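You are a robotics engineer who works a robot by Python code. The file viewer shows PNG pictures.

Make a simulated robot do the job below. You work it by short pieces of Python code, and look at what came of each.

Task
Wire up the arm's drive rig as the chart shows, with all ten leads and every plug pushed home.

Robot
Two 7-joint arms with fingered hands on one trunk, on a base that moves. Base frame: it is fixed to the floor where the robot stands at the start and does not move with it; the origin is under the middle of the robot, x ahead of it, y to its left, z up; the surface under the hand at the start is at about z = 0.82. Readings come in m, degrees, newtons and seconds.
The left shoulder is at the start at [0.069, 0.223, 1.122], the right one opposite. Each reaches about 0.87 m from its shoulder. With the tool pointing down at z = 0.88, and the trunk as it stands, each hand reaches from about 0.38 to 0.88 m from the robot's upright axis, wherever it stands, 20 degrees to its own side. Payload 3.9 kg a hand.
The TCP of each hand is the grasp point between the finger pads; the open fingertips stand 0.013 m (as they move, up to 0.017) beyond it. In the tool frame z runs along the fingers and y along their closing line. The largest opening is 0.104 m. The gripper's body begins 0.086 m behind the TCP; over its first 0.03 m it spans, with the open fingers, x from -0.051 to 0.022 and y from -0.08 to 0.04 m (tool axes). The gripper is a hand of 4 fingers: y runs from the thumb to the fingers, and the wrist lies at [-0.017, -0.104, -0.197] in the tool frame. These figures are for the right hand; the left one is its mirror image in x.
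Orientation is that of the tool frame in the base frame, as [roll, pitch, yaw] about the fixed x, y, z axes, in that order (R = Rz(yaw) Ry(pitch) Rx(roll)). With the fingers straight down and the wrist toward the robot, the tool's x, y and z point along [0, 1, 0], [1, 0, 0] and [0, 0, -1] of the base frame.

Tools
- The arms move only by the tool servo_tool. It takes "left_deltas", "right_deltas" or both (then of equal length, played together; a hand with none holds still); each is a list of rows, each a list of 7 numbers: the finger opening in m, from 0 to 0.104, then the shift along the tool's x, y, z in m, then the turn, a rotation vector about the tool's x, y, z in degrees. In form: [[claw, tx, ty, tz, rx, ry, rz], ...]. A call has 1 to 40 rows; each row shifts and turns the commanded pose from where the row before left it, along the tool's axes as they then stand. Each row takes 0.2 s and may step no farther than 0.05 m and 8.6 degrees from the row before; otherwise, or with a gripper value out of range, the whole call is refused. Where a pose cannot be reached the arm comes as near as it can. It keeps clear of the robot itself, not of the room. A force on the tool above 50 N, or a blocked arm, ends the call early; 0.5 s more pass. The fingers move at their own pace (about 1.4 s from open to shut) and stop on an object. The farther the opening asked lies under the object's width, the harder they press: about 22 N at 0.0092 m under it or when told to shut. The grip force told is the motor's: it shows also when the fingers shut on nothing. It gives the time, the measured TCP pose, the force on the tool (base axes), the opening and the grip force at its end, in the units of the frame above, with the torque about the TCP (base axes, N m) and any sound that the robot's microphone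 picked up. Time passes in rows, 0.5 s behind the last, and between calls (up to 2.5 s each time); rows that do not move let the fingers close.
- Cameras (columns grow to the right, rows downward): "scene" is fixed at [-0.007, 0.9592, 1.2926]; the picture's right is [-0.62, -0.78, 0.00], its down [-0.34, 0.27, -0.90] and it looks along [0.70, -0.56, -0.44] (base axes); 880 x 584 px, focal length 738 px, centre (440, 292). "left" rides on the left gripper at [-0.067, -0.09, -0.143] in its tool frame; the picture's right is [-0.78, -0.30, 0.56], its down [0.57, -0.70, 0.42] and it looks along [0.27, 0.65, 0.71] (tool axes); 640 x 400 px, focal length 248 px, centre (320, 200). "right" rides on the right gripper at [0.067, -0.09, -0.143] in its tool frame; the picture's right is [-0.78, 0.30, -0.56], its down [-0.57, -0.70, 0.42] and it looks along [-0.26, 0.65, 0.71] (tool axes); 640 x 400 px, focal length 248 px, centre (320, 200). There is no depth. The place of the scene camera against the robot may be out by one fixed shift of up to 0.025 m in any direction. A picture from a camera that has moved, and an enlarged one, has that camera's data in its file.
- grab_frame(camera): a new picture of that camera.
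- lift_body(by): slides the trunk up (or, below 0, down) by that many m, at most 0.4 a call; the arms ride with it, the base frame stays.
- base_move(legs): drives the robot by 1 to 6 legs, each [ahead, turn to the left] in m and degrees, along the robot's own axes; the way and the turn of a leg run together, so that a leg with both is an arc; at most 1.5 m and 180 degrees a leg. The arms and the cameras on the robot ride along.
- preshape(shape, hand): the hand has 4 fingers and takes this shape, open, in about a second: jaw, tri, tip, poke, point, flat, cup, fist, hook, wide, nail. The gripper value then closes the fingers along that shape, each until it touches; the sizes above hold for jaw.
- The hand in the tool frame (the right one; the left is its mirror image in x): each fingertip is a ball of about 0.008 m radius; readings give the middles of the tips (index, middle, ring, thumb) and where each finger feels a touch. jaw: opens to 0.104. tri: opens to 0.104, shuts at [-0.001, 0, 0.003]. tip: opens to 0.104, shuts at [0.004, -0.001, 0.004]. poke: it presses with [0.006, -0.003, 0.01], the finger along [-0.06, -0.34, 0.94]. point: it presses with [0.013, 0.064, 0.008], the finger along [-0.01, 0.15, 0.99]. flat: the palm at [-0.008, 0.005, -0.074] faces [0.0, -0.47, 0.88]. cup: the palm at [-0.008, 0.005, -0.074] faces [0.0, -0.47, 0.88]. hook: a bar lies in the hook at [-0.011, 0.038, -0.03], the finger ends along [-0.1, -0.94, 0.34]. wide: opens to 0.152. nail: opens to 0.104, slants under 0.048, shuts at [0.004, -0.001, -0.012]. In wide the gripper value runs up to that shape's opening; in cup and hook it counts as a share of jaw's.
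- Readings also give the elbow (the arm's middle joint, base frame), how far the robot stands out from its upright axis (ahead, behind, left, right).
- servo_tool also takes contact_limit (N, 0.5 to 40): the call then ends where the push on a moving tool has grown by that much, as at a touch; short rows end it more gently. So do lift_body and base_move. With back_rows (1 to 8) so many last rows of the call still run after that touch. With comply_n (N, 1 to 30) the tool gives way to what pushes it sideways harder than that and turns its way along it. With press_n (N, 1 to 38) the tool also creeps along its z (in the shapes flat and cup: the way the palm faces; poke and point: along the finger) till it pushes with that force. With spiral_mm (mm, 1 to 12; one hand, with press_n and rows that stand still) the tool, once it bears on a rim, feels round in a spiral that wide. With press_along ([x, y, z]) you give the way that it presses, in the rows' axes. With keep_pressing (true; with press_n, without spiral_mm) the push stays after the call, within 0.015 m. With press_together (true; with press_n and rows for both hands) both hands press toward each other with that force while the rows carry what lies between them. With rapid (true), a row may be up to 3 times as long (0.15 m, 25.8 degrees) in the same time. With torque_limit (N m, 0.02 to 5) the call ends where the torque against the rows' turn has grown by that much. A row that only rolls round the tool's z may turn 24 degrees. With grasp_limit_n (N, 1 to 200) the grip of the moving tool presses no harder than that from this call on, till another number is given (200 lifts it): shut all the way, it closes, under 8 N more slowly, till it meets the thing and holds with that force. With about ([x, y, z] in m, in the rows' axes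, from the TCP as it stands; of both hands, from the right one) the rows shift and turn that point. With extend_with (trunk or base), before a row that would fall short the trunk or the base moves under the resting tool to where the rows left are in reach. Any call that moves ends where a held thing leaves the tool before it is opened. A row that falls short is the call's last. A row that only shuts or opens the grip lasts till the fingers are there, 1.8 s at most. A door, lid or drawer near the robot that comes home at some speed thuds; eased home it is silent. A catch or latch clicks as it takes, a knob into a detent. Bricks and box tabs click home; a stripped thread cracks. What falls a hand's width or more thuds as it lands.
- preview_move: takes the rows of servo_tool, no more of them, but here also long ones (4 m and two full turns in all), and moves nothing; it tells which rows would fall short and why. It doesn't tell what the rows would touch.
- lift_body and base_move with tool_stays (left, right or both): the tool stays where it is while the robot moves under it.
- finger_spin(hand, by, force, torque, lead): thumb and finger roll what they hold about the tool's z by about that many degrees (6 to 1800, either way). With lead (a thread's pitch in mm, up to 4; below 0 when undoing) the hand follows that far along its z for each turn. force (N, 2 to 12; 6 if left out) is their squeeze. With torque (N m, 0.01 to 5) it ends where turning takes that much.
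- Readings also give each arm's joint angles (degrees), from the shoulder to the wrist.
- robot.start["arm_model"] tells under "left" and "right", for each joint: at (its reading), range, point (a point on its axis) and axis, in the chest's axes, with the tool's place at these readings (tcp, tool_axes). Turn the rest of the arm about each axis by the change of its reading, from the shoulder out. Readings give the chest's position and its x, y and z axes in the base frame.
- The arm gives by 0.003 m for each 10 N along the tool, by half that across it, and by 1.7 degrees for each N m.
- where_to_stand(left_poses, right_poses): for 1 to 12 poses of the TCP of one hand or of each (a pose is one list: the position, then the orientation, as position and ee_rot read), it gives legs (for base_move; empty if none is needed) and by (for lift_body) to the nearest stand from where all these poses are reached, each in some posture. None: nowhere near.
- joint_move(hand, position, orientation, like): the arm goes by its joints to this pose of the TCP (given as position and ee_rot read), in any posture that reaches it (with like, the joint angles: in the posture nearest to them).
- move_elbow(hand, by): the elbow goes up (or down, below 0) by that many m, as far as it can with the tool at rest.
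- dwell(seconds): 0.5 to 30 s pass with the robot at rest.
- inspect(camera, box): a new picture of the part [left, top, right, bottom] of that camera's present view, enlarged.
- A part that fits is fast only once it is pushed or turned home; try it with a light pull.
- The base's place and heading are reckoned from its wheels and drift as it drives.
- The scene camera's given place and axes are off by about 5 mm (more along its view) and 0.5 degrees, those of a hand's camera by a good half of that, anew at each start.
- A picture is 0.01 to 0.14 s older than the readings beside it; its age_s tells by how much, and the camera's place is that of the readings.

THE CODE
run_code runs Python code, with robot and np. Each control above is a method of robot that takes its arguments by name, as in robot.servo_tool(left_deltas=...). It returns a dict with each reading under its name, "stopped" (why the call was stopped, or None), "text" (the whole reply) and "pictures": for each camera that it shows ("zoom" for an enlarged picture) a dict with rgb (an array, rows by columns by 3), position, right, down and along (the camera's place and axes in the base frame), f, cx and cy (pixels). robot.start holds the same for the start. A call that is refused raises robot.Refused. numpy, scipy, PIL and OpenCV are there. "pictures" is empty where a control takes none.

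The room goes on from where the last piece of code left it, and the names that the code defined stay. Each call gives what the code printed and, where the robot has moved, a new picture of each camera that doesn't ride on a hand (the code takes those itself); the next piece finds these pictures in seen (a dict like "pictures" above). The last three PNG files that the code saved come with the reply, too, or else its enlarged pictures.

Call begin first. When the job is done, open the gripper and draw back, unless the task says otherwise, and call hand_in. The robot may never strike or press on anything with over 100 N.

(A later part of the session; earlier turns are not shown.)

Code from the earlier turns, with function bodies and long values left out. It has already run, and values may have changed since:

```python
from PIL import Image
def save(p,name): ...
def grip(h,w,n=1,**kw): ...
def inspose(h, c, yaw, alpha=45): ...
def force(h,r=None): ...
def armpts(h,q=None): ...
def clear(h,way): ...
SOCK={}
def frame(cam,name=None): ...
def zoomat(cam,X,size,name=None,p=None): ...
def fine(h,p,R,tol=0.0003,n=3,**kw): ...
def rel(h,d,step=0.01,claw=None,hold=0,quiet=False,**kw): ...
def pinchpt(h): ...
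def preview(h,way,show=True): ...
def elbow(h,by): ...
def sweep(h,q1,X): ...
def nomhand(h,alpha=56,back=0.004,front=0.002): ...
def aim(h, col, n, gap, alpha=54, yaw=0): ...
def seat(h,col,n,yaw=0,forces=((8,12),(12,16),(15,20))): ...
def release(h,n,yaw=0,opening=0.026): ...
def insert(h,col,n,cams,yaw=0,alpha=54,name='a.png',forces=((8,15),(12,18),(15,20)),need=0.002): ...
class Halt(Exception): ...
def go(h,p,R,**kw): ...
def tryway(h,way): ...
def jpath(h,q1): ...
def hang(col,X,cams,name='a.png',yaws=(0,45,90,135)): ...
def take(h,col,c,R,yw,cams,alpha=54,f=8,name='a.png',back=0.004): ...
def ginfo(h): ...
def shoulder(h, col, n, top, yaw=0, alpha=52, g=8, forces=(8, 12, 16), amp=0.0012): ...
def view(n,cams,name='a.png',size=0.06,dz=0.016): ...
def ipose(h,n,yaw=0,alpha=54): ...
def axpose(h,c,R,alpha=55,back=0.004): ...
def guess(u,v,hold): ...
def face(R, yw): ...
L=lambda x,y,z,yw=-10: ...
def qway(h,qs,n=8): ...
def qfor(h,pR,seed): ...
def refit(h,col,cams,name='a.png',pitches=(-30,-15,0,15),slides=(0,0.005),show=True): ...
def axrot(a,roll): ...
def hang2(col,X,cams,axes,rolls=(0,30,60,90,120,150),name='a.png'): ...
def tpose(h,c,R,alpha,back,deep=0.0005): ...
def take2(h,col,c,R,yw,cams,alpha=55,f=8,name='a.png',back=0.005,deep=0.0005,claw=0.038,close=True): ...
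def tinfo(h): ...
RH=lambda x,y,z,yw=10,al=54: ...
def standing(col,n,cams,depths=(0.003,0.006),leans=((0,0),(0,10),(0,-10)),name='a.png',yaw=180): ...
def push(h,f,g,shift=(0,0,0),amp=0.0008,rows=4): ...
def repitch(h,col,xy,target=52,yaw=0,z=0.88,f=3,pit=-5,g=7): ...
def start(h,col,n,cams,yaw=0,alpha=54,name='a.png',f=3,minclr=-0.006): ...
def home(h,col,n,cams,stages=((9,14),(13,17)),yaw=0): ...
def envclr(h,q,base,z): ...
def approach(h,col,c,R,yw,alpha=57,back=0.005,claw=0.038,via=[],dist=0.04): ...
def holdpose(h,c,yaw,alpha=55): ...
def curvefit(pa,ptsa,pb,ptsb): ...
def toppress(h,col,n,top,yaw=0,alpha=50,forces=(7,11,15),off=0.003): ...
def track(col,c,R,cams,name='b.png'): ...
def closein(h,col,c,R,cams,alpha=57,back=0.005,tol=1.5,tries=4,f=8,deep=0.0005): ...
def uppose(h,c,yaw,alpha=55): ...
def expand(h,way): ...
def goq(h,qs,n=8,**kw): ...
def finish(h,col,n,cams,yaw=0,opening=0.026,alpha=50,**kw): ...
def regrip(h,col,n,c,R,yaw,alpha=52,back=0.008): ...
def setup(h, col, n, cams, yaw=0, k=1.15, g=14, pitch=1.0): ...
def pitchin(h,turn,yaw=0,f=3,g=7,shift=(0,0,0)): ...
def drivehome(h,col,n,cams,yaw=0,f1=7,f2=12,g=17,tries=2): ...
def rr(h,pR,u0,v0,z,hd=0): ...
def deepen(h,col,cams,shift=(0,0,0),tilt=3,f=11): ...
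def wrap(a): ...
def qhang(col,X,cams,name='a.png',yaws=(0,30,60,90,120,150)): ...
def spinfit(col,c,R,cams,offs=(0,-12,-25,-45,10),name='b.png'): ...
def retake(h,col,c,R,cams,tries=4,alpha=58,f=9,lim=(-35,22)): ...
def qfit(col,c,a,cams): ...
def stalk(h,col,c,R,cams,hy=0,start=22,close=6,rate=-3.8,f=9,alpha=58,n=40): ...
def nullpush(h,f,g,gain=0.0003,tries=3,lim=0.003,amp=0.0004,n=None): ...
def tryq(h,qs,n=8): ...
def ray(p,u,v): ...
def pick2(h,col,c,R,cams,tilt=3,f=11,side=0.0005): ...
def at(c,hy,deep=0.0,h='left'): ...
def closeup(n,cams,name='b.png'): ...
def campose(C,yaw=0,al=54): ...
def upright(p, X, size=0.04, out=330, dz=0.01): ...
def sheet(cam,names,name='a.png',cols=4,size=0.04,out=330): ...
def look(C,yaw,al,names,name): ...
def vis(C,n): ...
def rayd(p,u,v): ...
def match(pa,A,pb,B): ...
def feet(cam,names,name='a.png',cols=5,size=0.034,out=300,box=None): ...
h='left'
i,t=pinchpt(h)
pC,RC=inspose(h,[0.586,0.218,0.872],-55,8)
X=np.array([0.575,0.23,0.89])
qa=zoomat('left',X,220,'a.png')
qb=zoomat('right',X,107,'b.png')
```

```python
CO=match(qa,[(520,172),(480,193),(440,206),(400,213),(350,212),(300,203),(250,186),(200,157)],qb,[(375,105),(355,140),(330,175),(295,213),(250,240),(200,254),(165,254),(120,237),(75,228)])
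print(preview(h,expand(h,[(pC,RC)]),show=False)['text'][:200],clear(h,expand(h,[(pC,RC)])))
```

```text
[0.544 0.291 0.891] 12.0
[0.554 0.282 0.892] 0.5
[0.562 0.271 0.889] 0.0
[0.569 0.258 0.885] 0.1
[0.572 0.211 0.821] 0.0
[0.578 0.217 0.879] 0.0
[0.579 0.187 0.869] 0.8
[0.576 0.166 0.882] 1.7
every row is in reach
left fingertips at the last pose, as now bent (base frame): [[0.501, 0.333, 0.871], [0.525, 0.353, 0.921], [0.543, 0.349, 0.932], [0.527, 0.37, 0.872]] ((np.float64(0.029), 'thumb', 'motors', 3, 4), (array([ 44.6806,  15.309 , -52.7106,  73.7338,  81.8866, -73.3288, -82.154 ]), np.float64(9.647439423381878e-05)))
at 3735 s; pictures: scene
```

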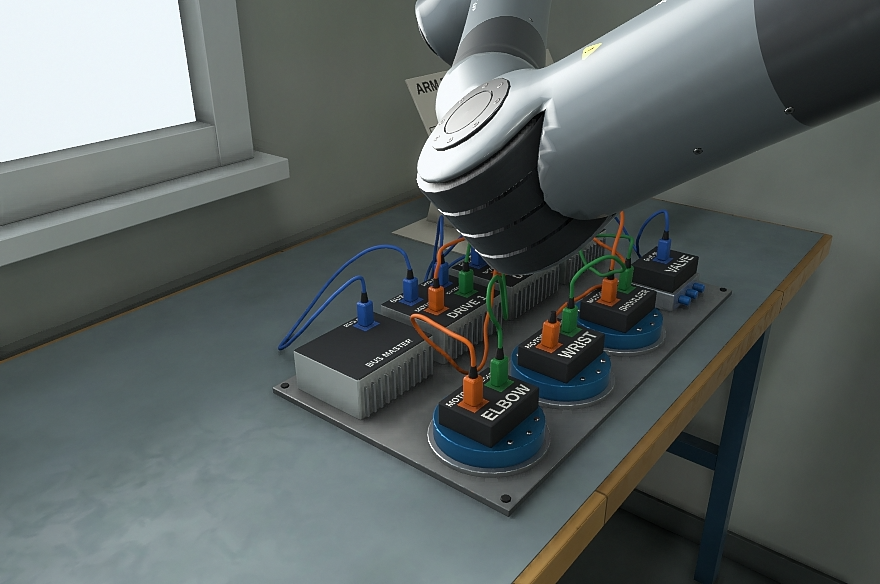

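```python
pC,RC=inspose(h,[0.579,0.216,0.871],-55,8)
try:
    go(h,pC+[0.015,0.01,0.07],RC,claw=0.022,step=0.012,contact_limit=3)
    go(h,pC+[0.002,0.0,0.025],RC,claw=0.022,step=0.008,contact_limit=3,minclr=0)
except Halt as e: print(e)
i,t=pinchpt(h);print('index',i.round(4),'thumb',t.round(4),force(h))
qa=zoomat('left',X,220,'a.png');qb=zoomat('right',X,107,'b.png')
```

```text
left err 0.8 0.4 q [ 47  20 -49  82  84 -79 -75] F [-0.1  0.3 -0.4] w 0.0241 clr 0.078 thumb plugs now 0.077 thumb
left err 1.4 0.3 q [ 45  17 -52  79  81 -75 -78] F [-0.4  0.2  0.1] w 0.0241 clr 0.041 thumb plugs now 0.04 thumb
index [0.5667 0.2033 0.897 ] thumb [0.5966 0.2284 0.897 ] [-0.3692  0.2095  0.15  ]
at 3742 s; pictures: scene, a.png, b.png
```

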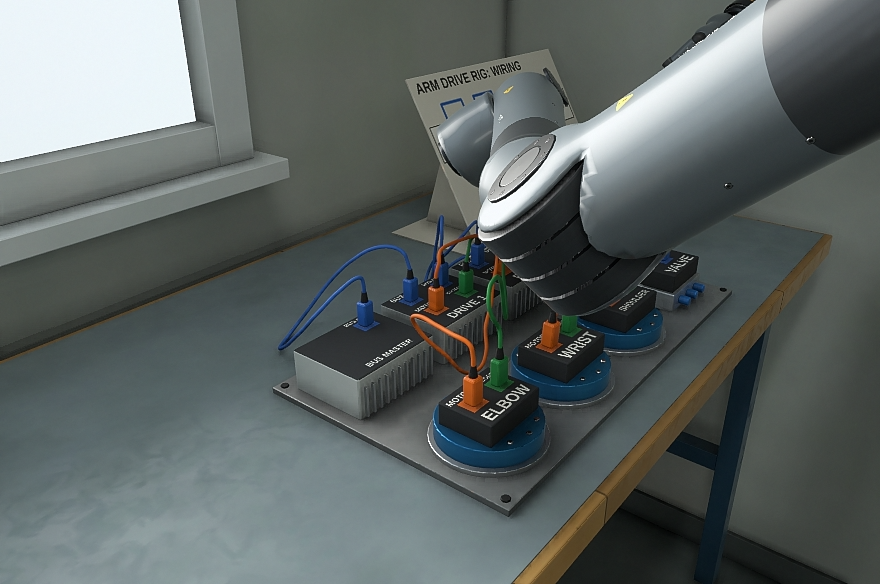

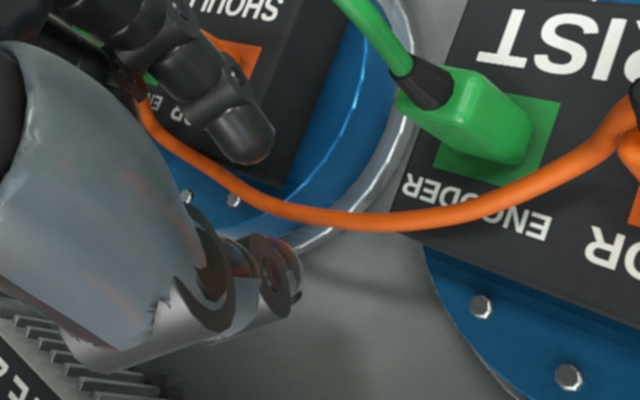

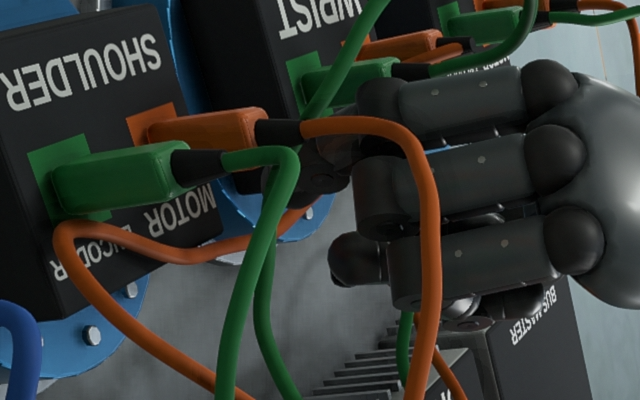

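```python
try:
    go(h,pC+[-0.001,0.003,0.0],RC,claw=0.022,step=0.005,contact_limit=3,minclr=0)
except Halt as e: print(e)
i,t=pinchpt(h);print('index',i.round(4),'thumb',t.round(4),force(h))
grip(h,0,2,grasp_limit_n=4)
qa=zoomat('left',X,220,'c.png')
r=rel(h,[0,0.005,0.04],step=0.005,contact_limit=3,hold=1)
qa=zoomat('left',X+[0,0.03,0.02],260,'a.png');qb=zoomat('right',X+[0,0,0.02],107,'b.png')
```

```text
left err 1.3 0.4 q [ 43  16 -53  77  80 -73 -81] F [-0.4  0.4 -0.2] w 0.0241 clr 0.025 thumb motors now 0.024 thumb
index [0.562  0.2058 0.8704] thumb [0.5918 0.231  0.8704] [-0.3728  0.355  -0.17  ]
left p [0.579  0.2155 0.8744] F [0.1 0.  0. ] w 0.0 g 3.6  stop  {}
left p [0.5792 0.222  0.9145] F [-0.1  0.4 -0.4] w 0.0 g 3.9  stop  {}
at 3748 s; pictures: scene, c.png, a.png, b.png
```

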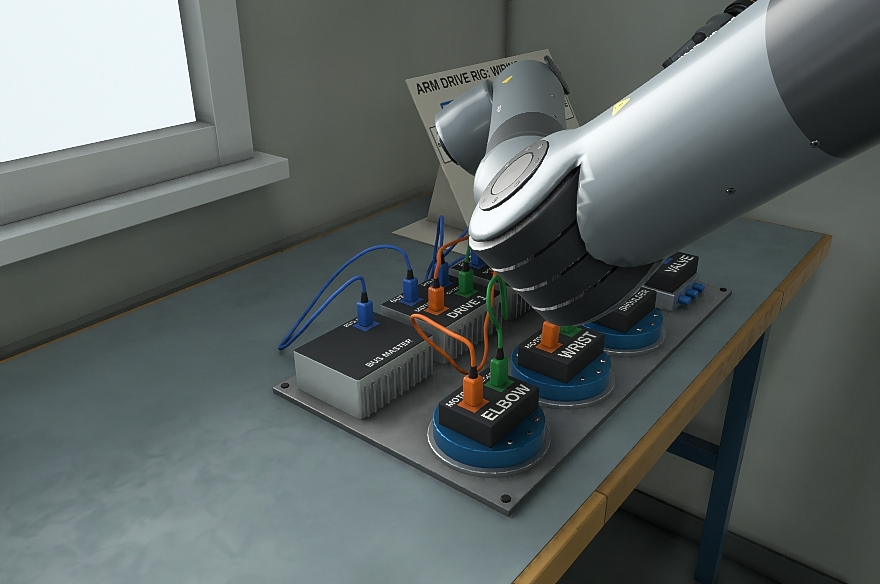

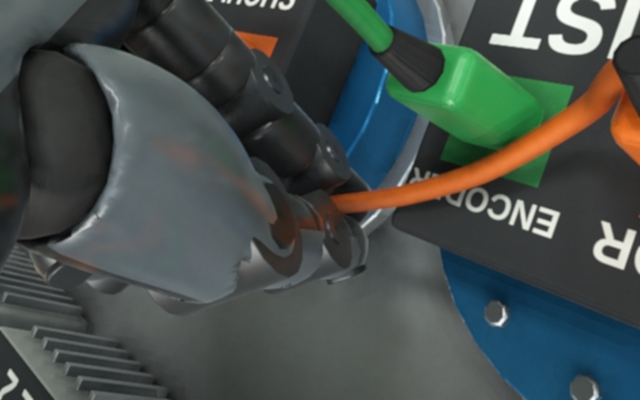

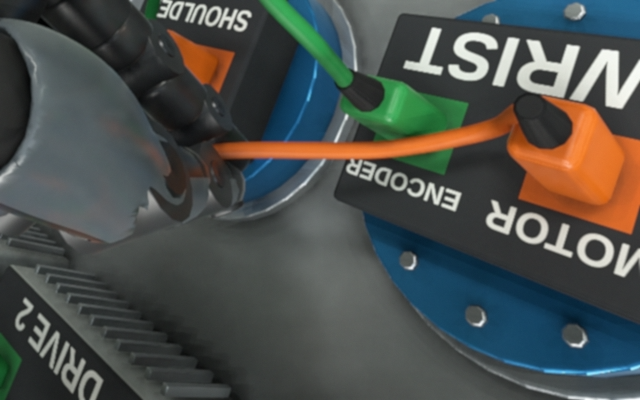

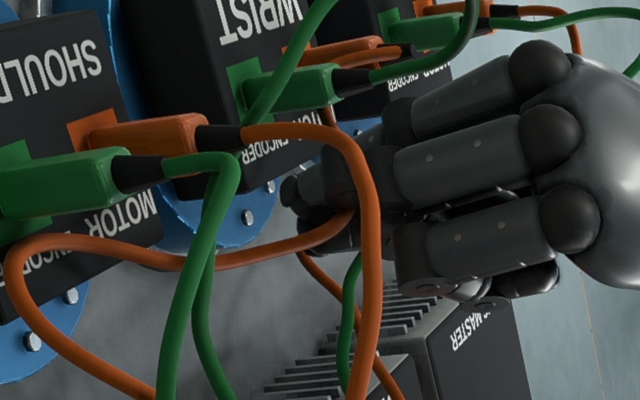

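```python
r=rel(h,[0,0.018,0.05],step=0.005,contact_limit=2,hold=1)
qa=zoomat('left',X+[0,0.04,0.04],260,'c.png')
if not r['stopped']: r=rel(h,[-0.003,0.015,0.035],step=0.004,contact_limit=2,hold=1)
qa=zoomat('left',X+[0,0.04,0.05],260,'a.png');qb=zoomat('right',X+[0,0,0.05],130,'b.png')
```

```text
left p [0.5796 0.2389 0.965 ] F [ 0.1 -0.4  0.9] w 0.0 g 4.0  stop  {}
left p [0.5749 0.2554 0.9995] F [-0.3  0.3  0.1] w 0.0 g 4.1  stop  {}
at 3753 s; pictures: scene, c.png, a.png, b.png
```

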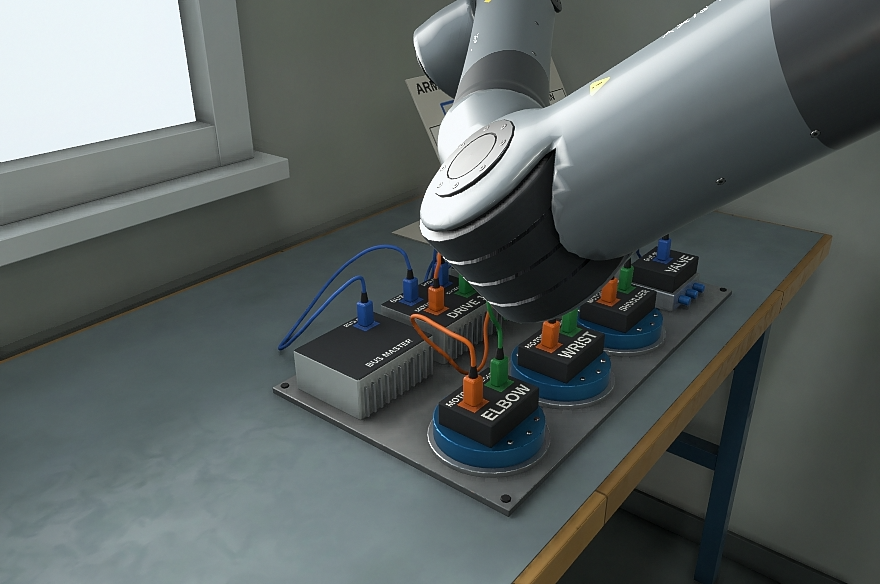

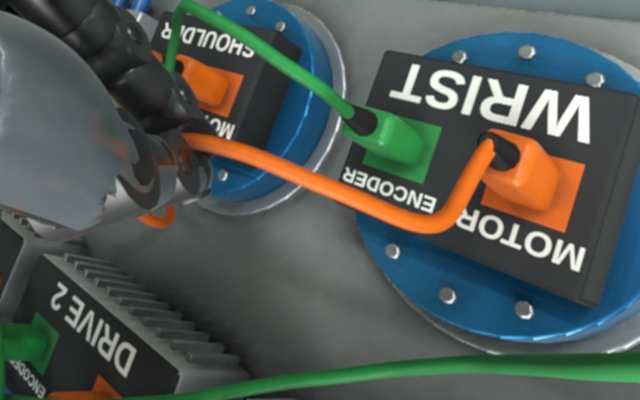

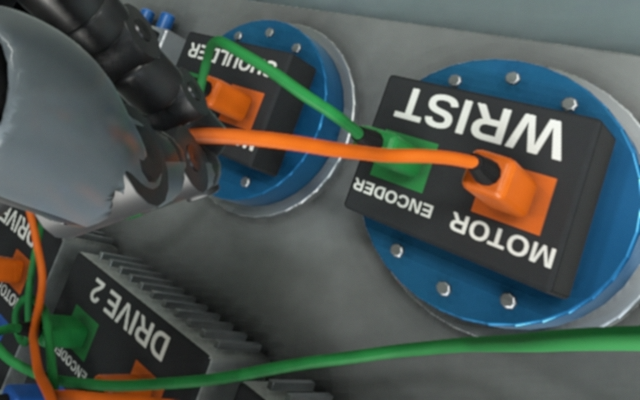

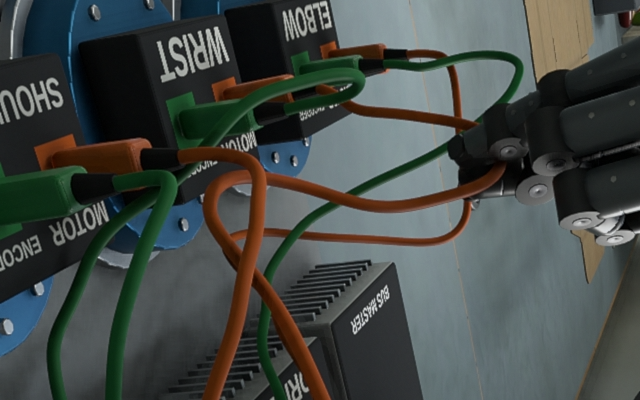

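```python
r=rel(h,[-0.003,0.015,0.005],step=0.004,contact_limit=2)
r=rel(h,[0.012,-0.015,-0.025],step=0.005,contact_limit=2)
grip(h,0.035,2)
qa=zoomat('left',X+[0,0.04,0.05],260,'c.png')
r=rel(h,[0,0,0.07],step=0.008,contact_limit=2,hold=2)
qa=zoomat('left',X+[0,0.04,0.05],260,'a.png');qb=zoomat('right',X+[0,0,0.05],130,'b.png')
```

```text
left p [0.5714 0.2698 1.0044] F [-0.1 -0.9 -0.2] w 0.0 g 4.5  stop  {}
left p [0.5837 0.2546 0.979 ] F [-0.5 -0.5 -0.2] w 0.0 g 3.7  stop  {}
left p [0.5837 0.2548 0.9791] F [ 0.2 -0.1  0.1] w 0.0353 g 0.0  stop  {}
left p [0.5845 0.2534 1.0497] F [ 0.  -0.3  0.1] w 0.0353 g 0.0  stop  {}
at 3761 s; pictures: scene, c.png, a.png, b.png
```

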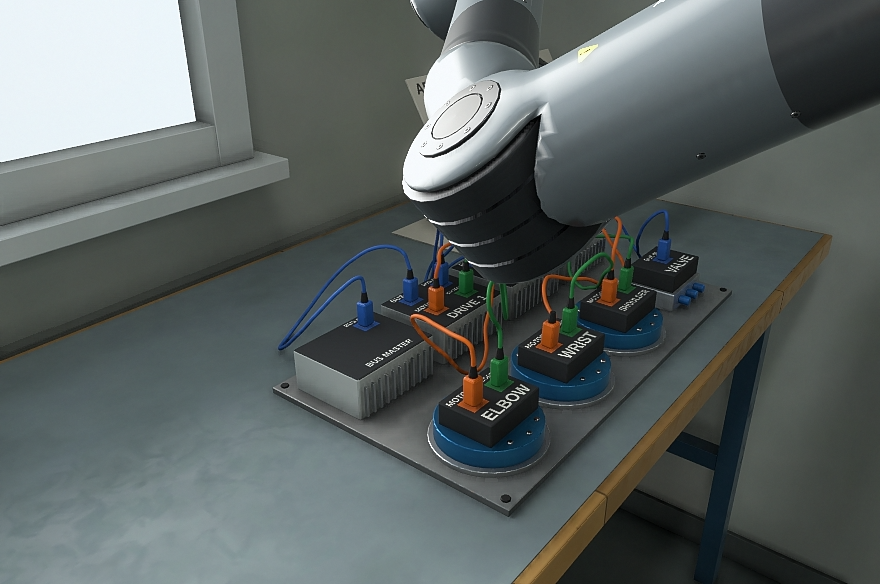

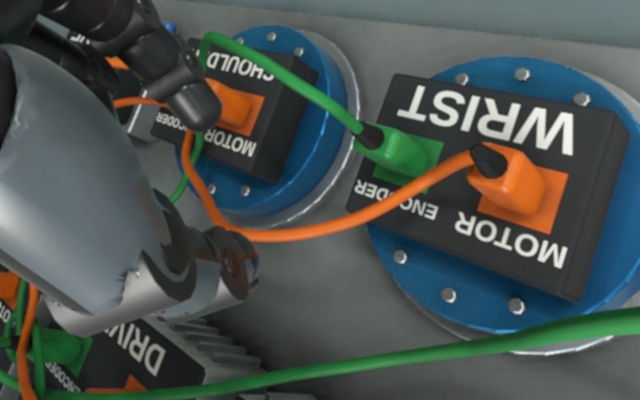

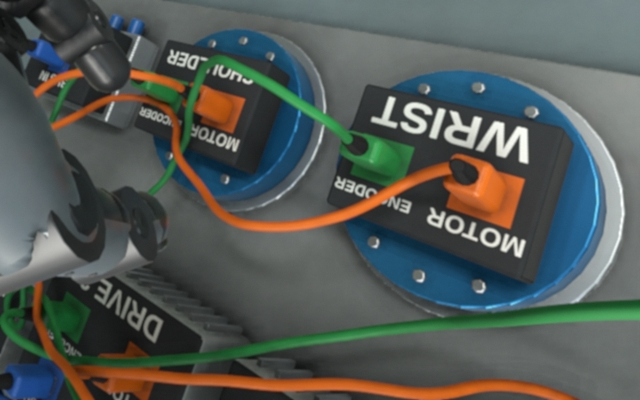

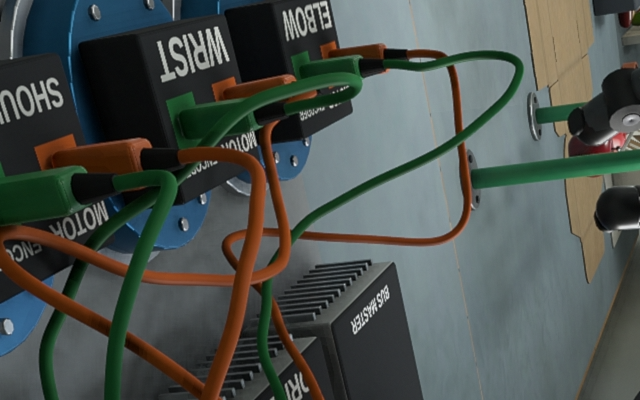

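```python
try:
    p,R=inspose(h,[0.57,0.28,1.10],-20,25);go(h,p,R)
    go('left',*L(0.52,0.30,1.13,0))
    print(armpts('left')[3])
    elbow('left',-0.08)
except Halt as e: print(e)
feet('scene',list(SOCK))
r=robot.inspect(camera='scene',box=[400,165,720,375]);Image.fromarray(r['pictures']['zoom']['rgb']).save('b.png')
save(frame('left'),'c.png')
```

```text
left err 1.6 0.2 q [ 30  39 -37 131  57 -68 -30] F [-0.1  0.2  0.2] w 0.0353 clr 0.175 thumb plugs now 0.206 thumb
NOT REACHED: left hand would fall short: row 6 (row 6: joint 3, 4 at its end (1 is at the shoulder); short by 0.007 m and 3.0 degrees; the last pose is in reach with the trunk moved by 0.05 m; with extend_with the robot looks for a place from which the rows are in reach)
move not done
at 3763 s; pictures: scene, a.png, b.png, c.png
```

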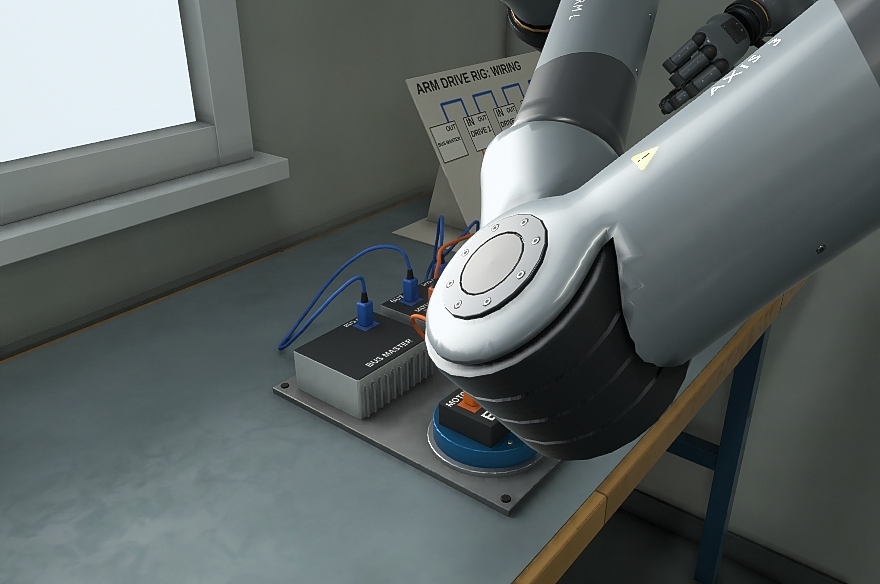

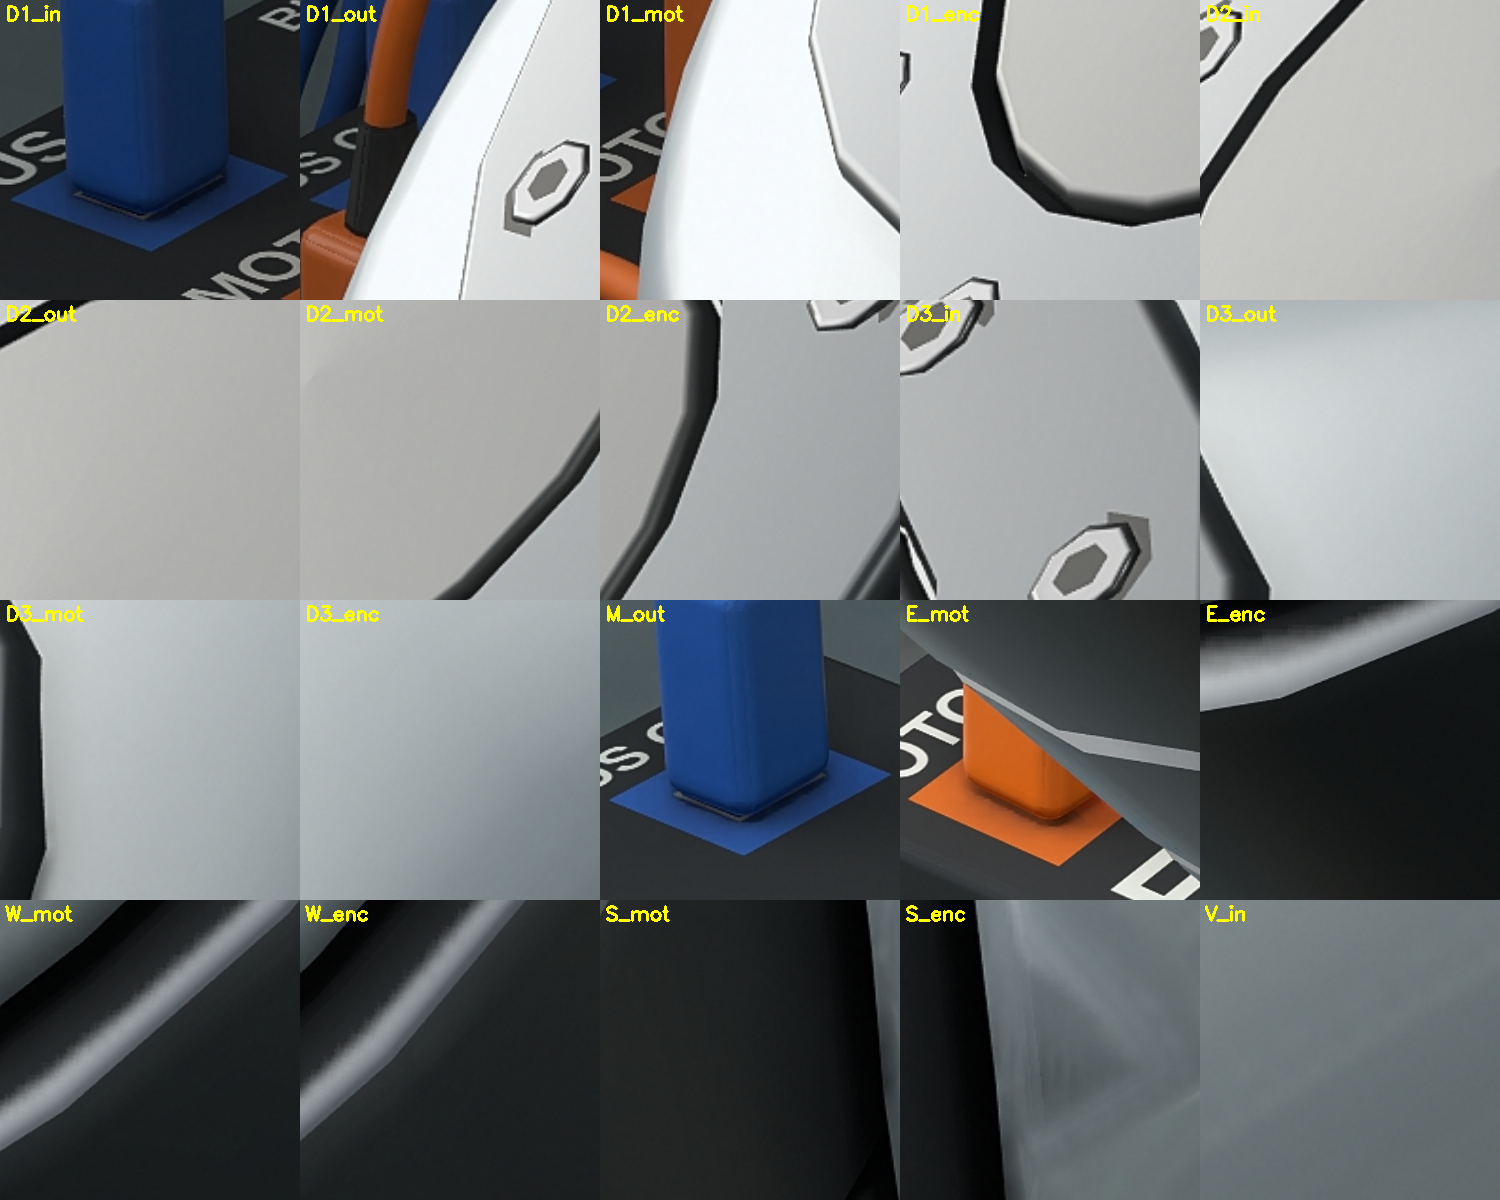

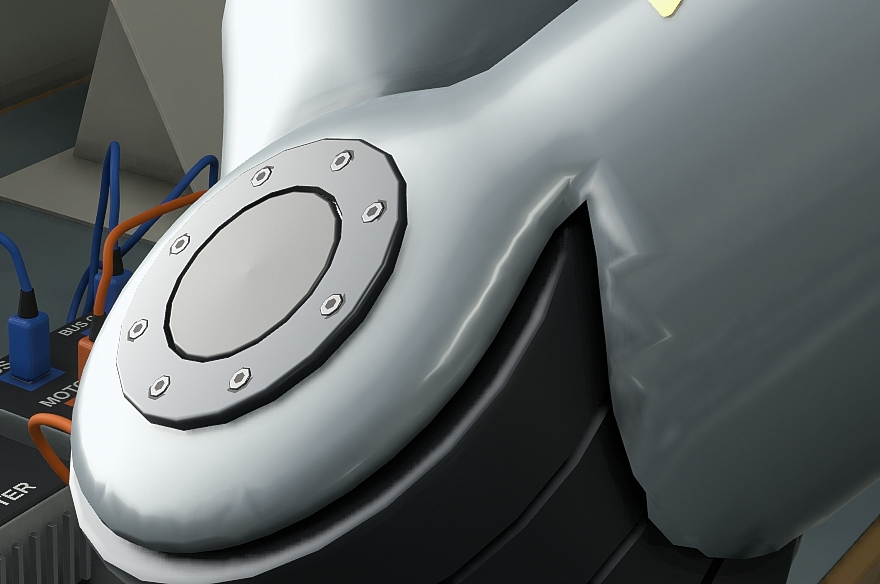

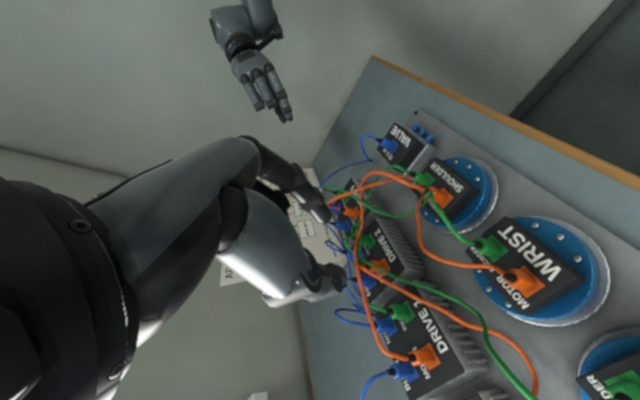

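```python
try:
    go('left',*L(0.54,0.26,1.11,0))
    print(armpts('left')[3])
    elbow('left',-0.05)
except Halt as e: print(e)
feet('scene',list(SOCK))
r=robot.inspect(camera='scene',box=[400,165,720,375]);Image.fromarray(r['pictures']['zoom']['rgb']).save('b.png')
save(frame('left'),'c.png')
```

```text
left err 2.1 0.3 q [ 10  29 -58 138 -17 -57 -14] F [ 0.2 -0.2  0.2] w 0.0353 clr 0.186 elbow table now 0.202 thumb
[0.2369 0.641  1.0613]
elbow [0.1766 0.5822 1.0325] [ -2  16 -53 138 -15 -56 -33] None
at 3767 s; pictures: scene, a.png, b.png, c.png
```

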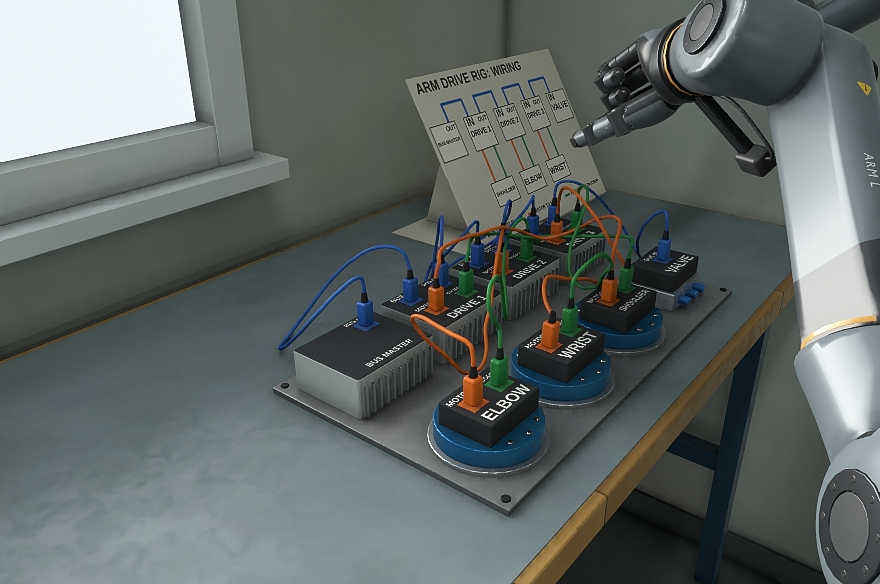

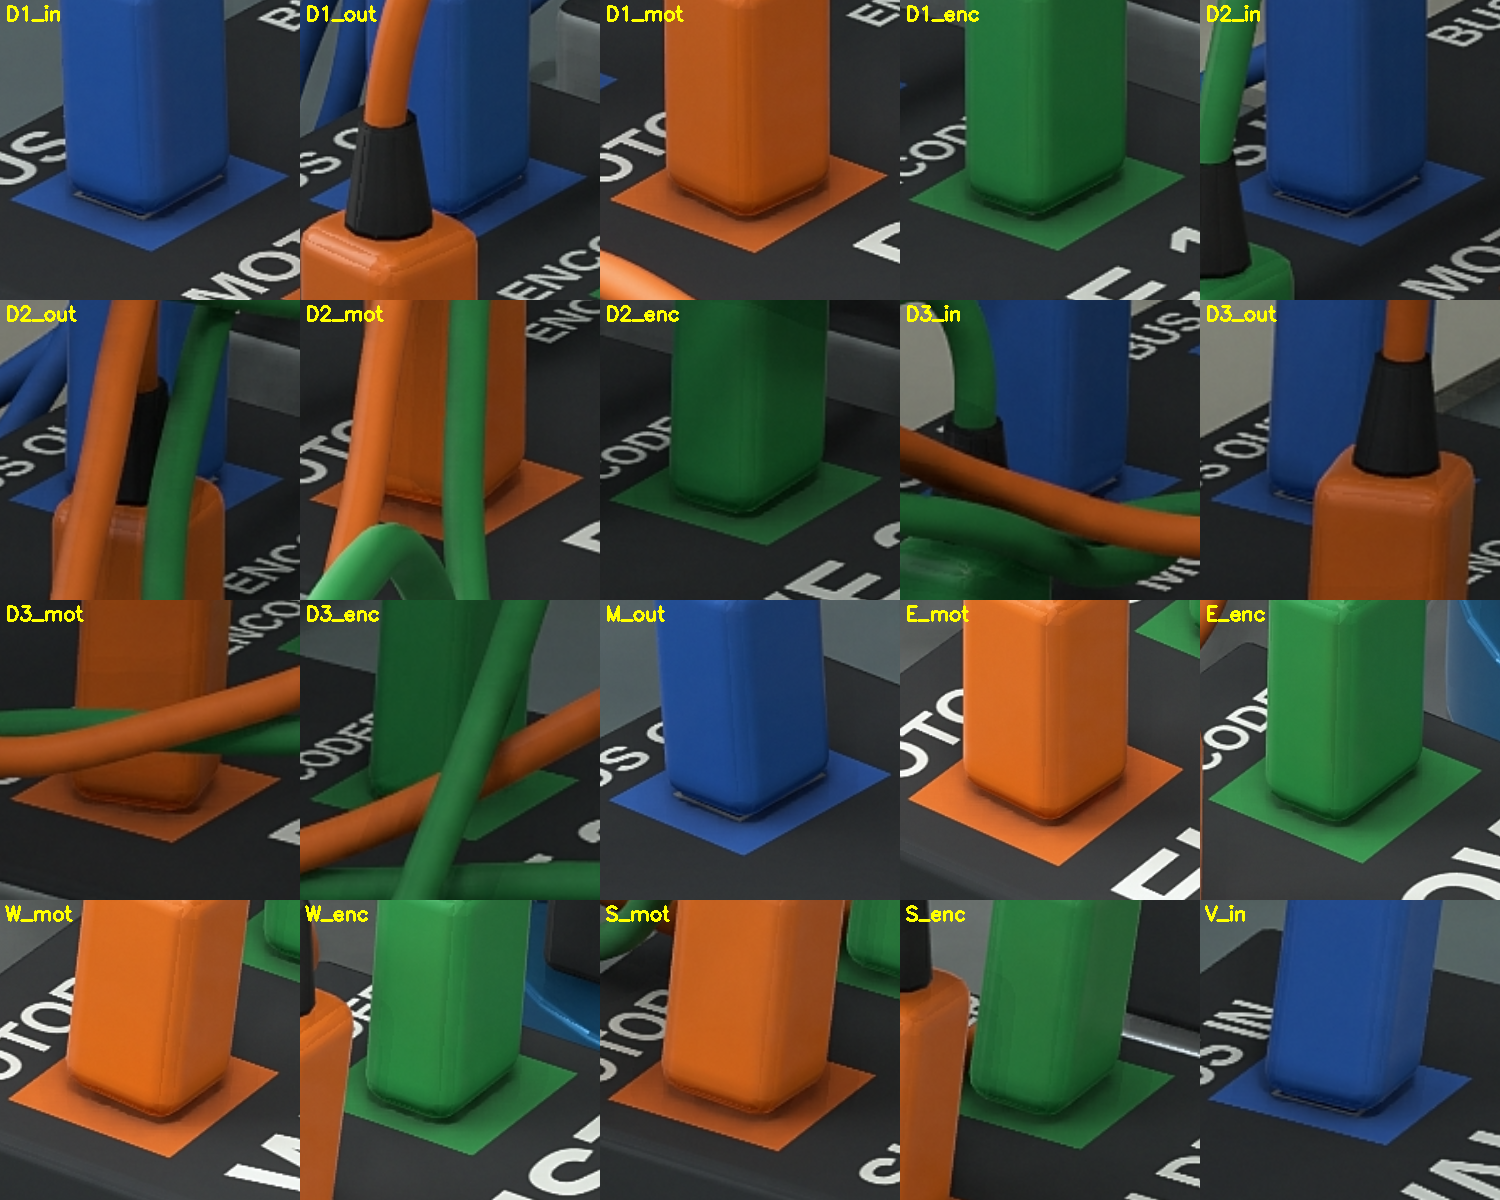

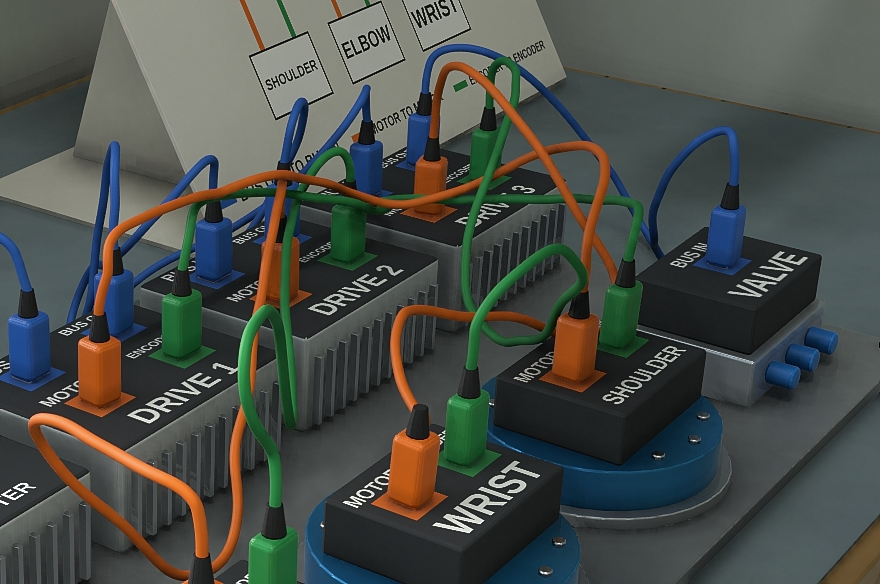

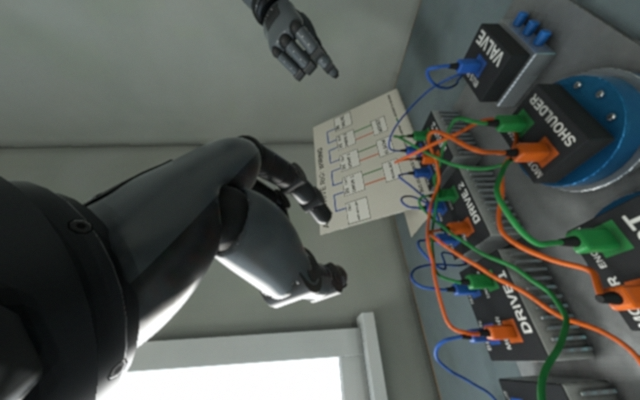

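```python
try:
    go('left',*L(0.48,0.30,1.03,0))
    look([0.33,0.37,0.888],0,72,['W_mot','W_enc','E_enc','S_mot'],'a.png')
except Halt as e: print(e)
c,R=standing('o','W_mot',['left','scene'],depths=(0.009,),leans=((0,0),(-4,0),(0,-4)),yaw=180,name='b.png')
```

```text
left err 1.7 0.1 q [-23  28 -54 138 -26 -35 -30] F [0.1 0.2 0.2] w 0.0353 clr 0.157 thumb plugs now 0.156 thumb
[0.494 0.303 0.93 ]
left err 1.1 0.2 q [-38   7 -39 108 -41  14 -41] F [-0.1  0.3 -0.2] w 0.0355 clr 0.058 thumb motors now 0.058 thumb
[76, 72, 60]
tip [ 0.6  0.7 -9.3] axis [ 0.049 -0.003 -0.999] nyaw 171.9 88 / 100
at 3770 s; pictures: scene, a.png, b.png
```

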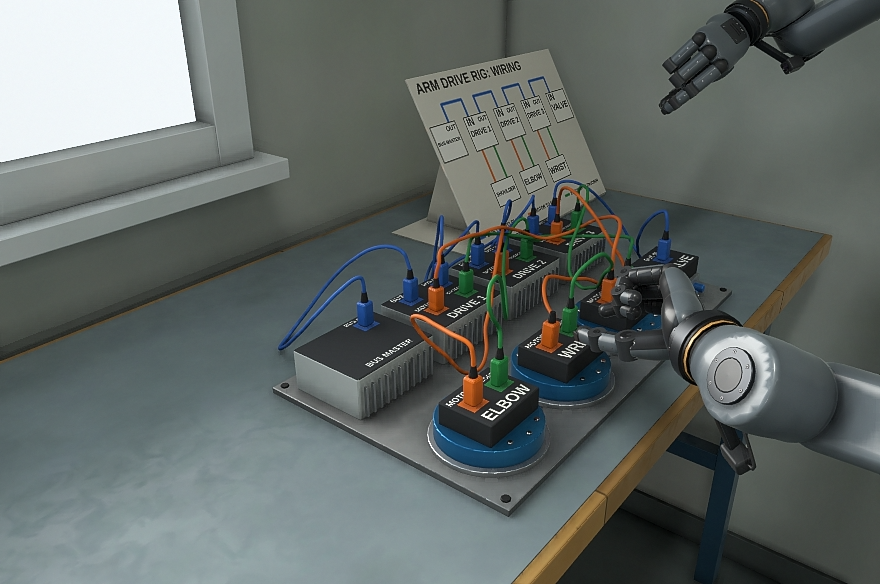

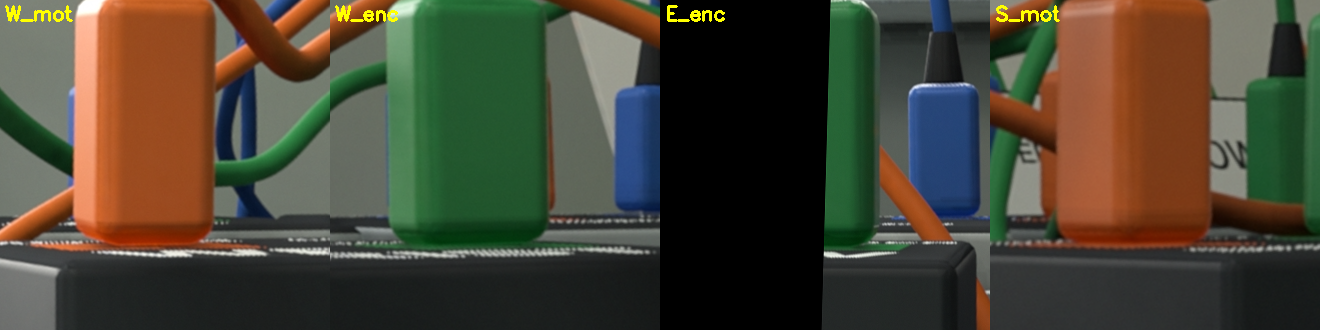

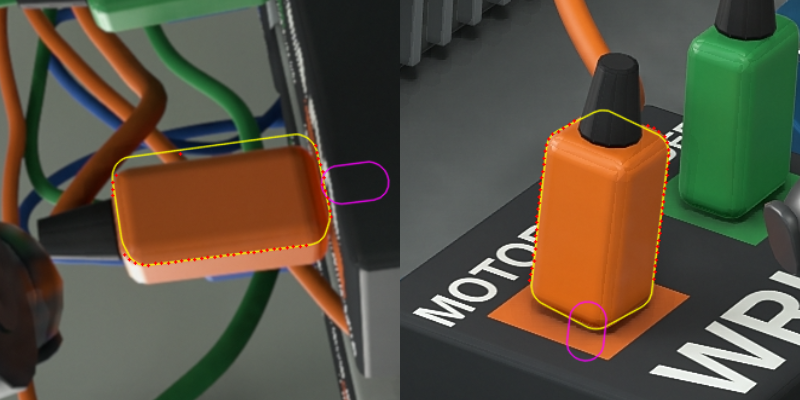

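```python
h='left';n='W_mot'
pT,RT=inspose(h,SOCK[n]+[-0.0015,0.0,0.0215],0,52)
try:
    go(h,pT+[-0.05,0,0.025],RT,claw=0.026)
    go(h,pT+[-0.02,0,0.005],RT,claw=0.026,step=0.006,contact_limit=3,minclr=0)
    fine(h,pT+[-0.02,0,0.005],RT,tol=0.0008,n=2)
except Halt as e: print(e)
i,t=pinchpt(h);print('index',((i-SOCK[n])*1000).round(1),'thumb',((t-SOCK[n])*1000).round(1),force(h))
view(n,['left','scene'],size=0.08,dz=0.02)
qa=zoomat('left',SOCK[n]+[0,0,0.02],260,'b.png')
```

```text
left err 1.7 0.1 q [-24  25 -49 121 -28 -19 -25] F [ 0.2  0.3 -0.2] w 0.0273 clr 0.063 thumb motors now 0.071 thumb
left err 2.6 0.1 q [-19  23 -47 114 -26 -17 -24] F [-0.  -0.1 -0.1] w 0.0273 clr 0.037 thumb motors now 0.038 thumb
index [-19.8 -20.8  25.4] thumb [-22.2  21.4  24. ] [1.2406 0.4013 0.    ]
at 3775 s; pictures: scene, a.png, b.png
```

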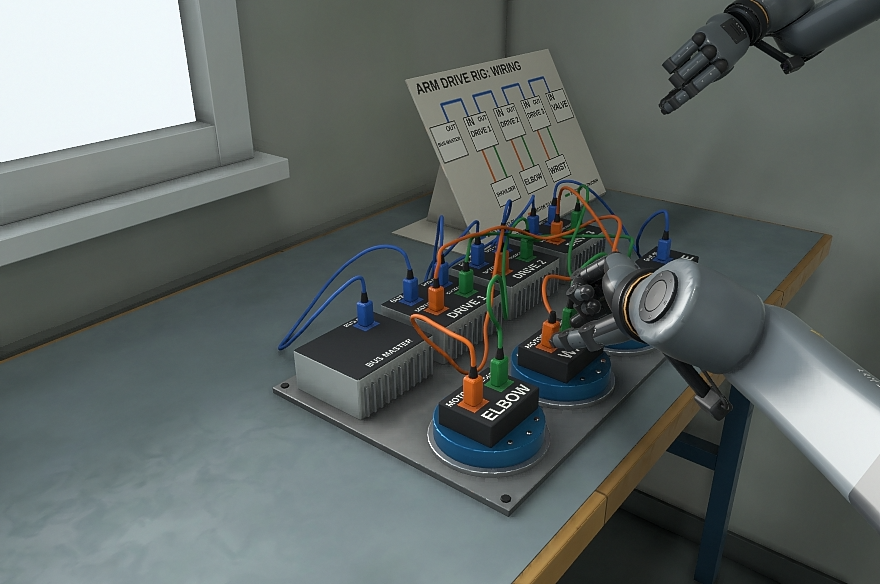

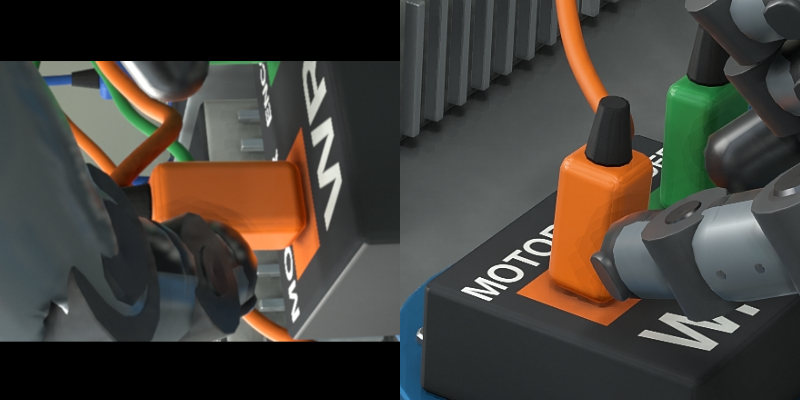

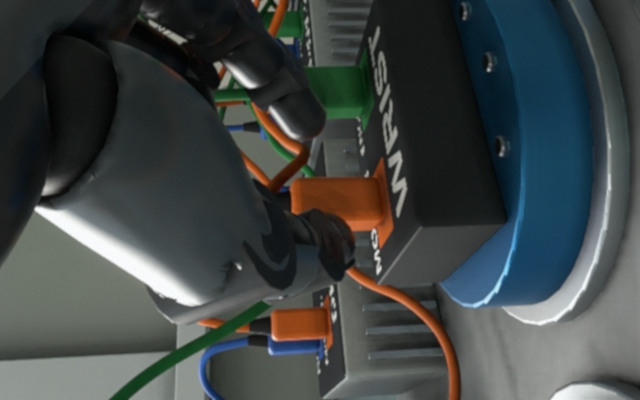

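```python
try:
    go(h,pT+[-0.001,0.001,0.0],RT,claw=0.021,step=0.003,contact_limit=2.5,minclr=-0.005)
except Halt as e: print(e)
i,t=pinchpt(h);print('index',((i-SOCK[n])*1000).round(1),'thumb',((t-SOCK[n])*1000).round(1),force(h))
view(n,['left','scene'],size=0.08,dz=0.02,name='c.png')
r=grip(h,0,2,grasp_limit_n=7)
i,t=pinchpt(h);print('index',((i-SOCK[n])*1000).round(1),'thumb',((t-SOCK[n])*1000).round(1),force(h))
view(n,['left','scene'],size=0.06,dz=0.016)
```

```text
left err 0.6 0.2 q [-15  23 -47 112 -23 -17 -23] F [-0.3  0.1  0.1] w 0.0231 clr 0.029 thumb motors now 0.03 thumb
index [ -0.9 -17.5  22.1] thumb [-3.5 19.  20.4] [-0.3044  0.141   0.14  ]
left p [0.5416 0.3062 0.9059] F [-0.1 -0.2  0.1] w 0.011 g 7.0 i--t stop  {}
index [ -3.1 -12.   20.3] thumb [-3.7 15.2 19.9] [-0.0818 -0.1957  0.06  ]
at 3779 s; pictures: scene, c.png, a.png
```

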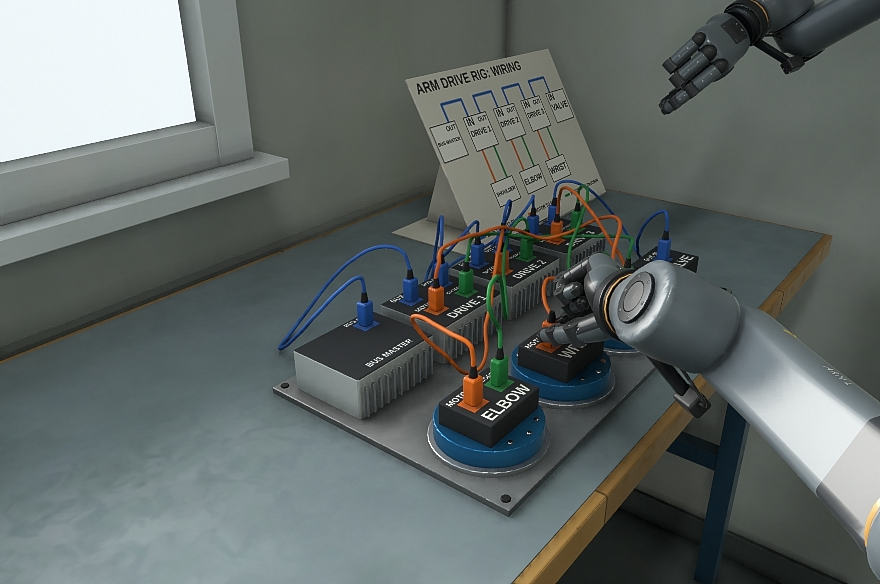

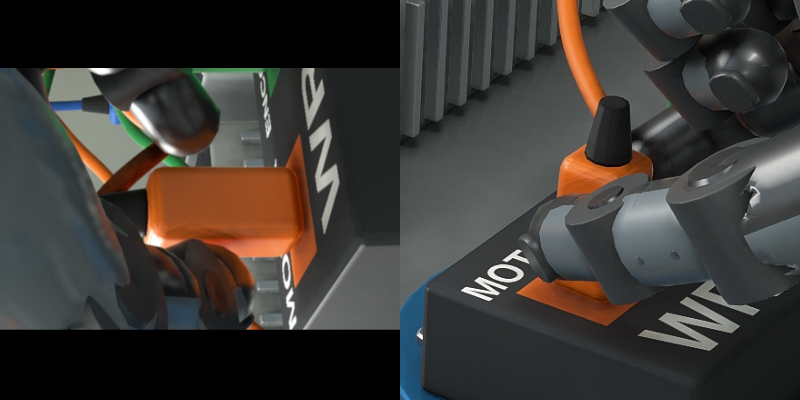

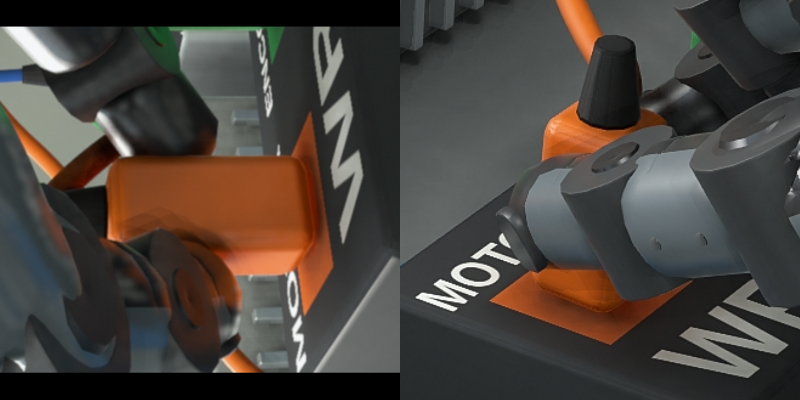

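```python
r=push(h,9,12,(0.0028,0,0),amp=0.0005)
print(r.get('heard'))
i,t=pinchpt(h);print('index',((i-SOCK[n])*1000).round(1),'thumb',((t-SOCK[n])*1000).round(1),force(h))
c,R=standing('o','W_mot',['left','scene'],depths=(0.009,),leans=((0,0),(-4,0)),yaw=180,name='b.png')
view(n,['left','scene'],size=0.06,dz=0.016)
```

```text
left p [0.5443 0.3066 0.9035] F [-1.9  0.6  8.9] w 0.0104 g 12.1 i--t stop  {}
moved mm [ 2.7  0.4 -2.4]
None
index [ -0.2 -10.4  17. ] thumb [-1.3 15.1 18.7] [-1.9007  0.6378  8.93  ]
[24, 28]
tip [  1.6   1.3 -10.5] axis [ 0.111 -0.011 -0.994] nyaw 179.4 31 / 34
at 3783 s; pictures: scene, b.png, a.png
```

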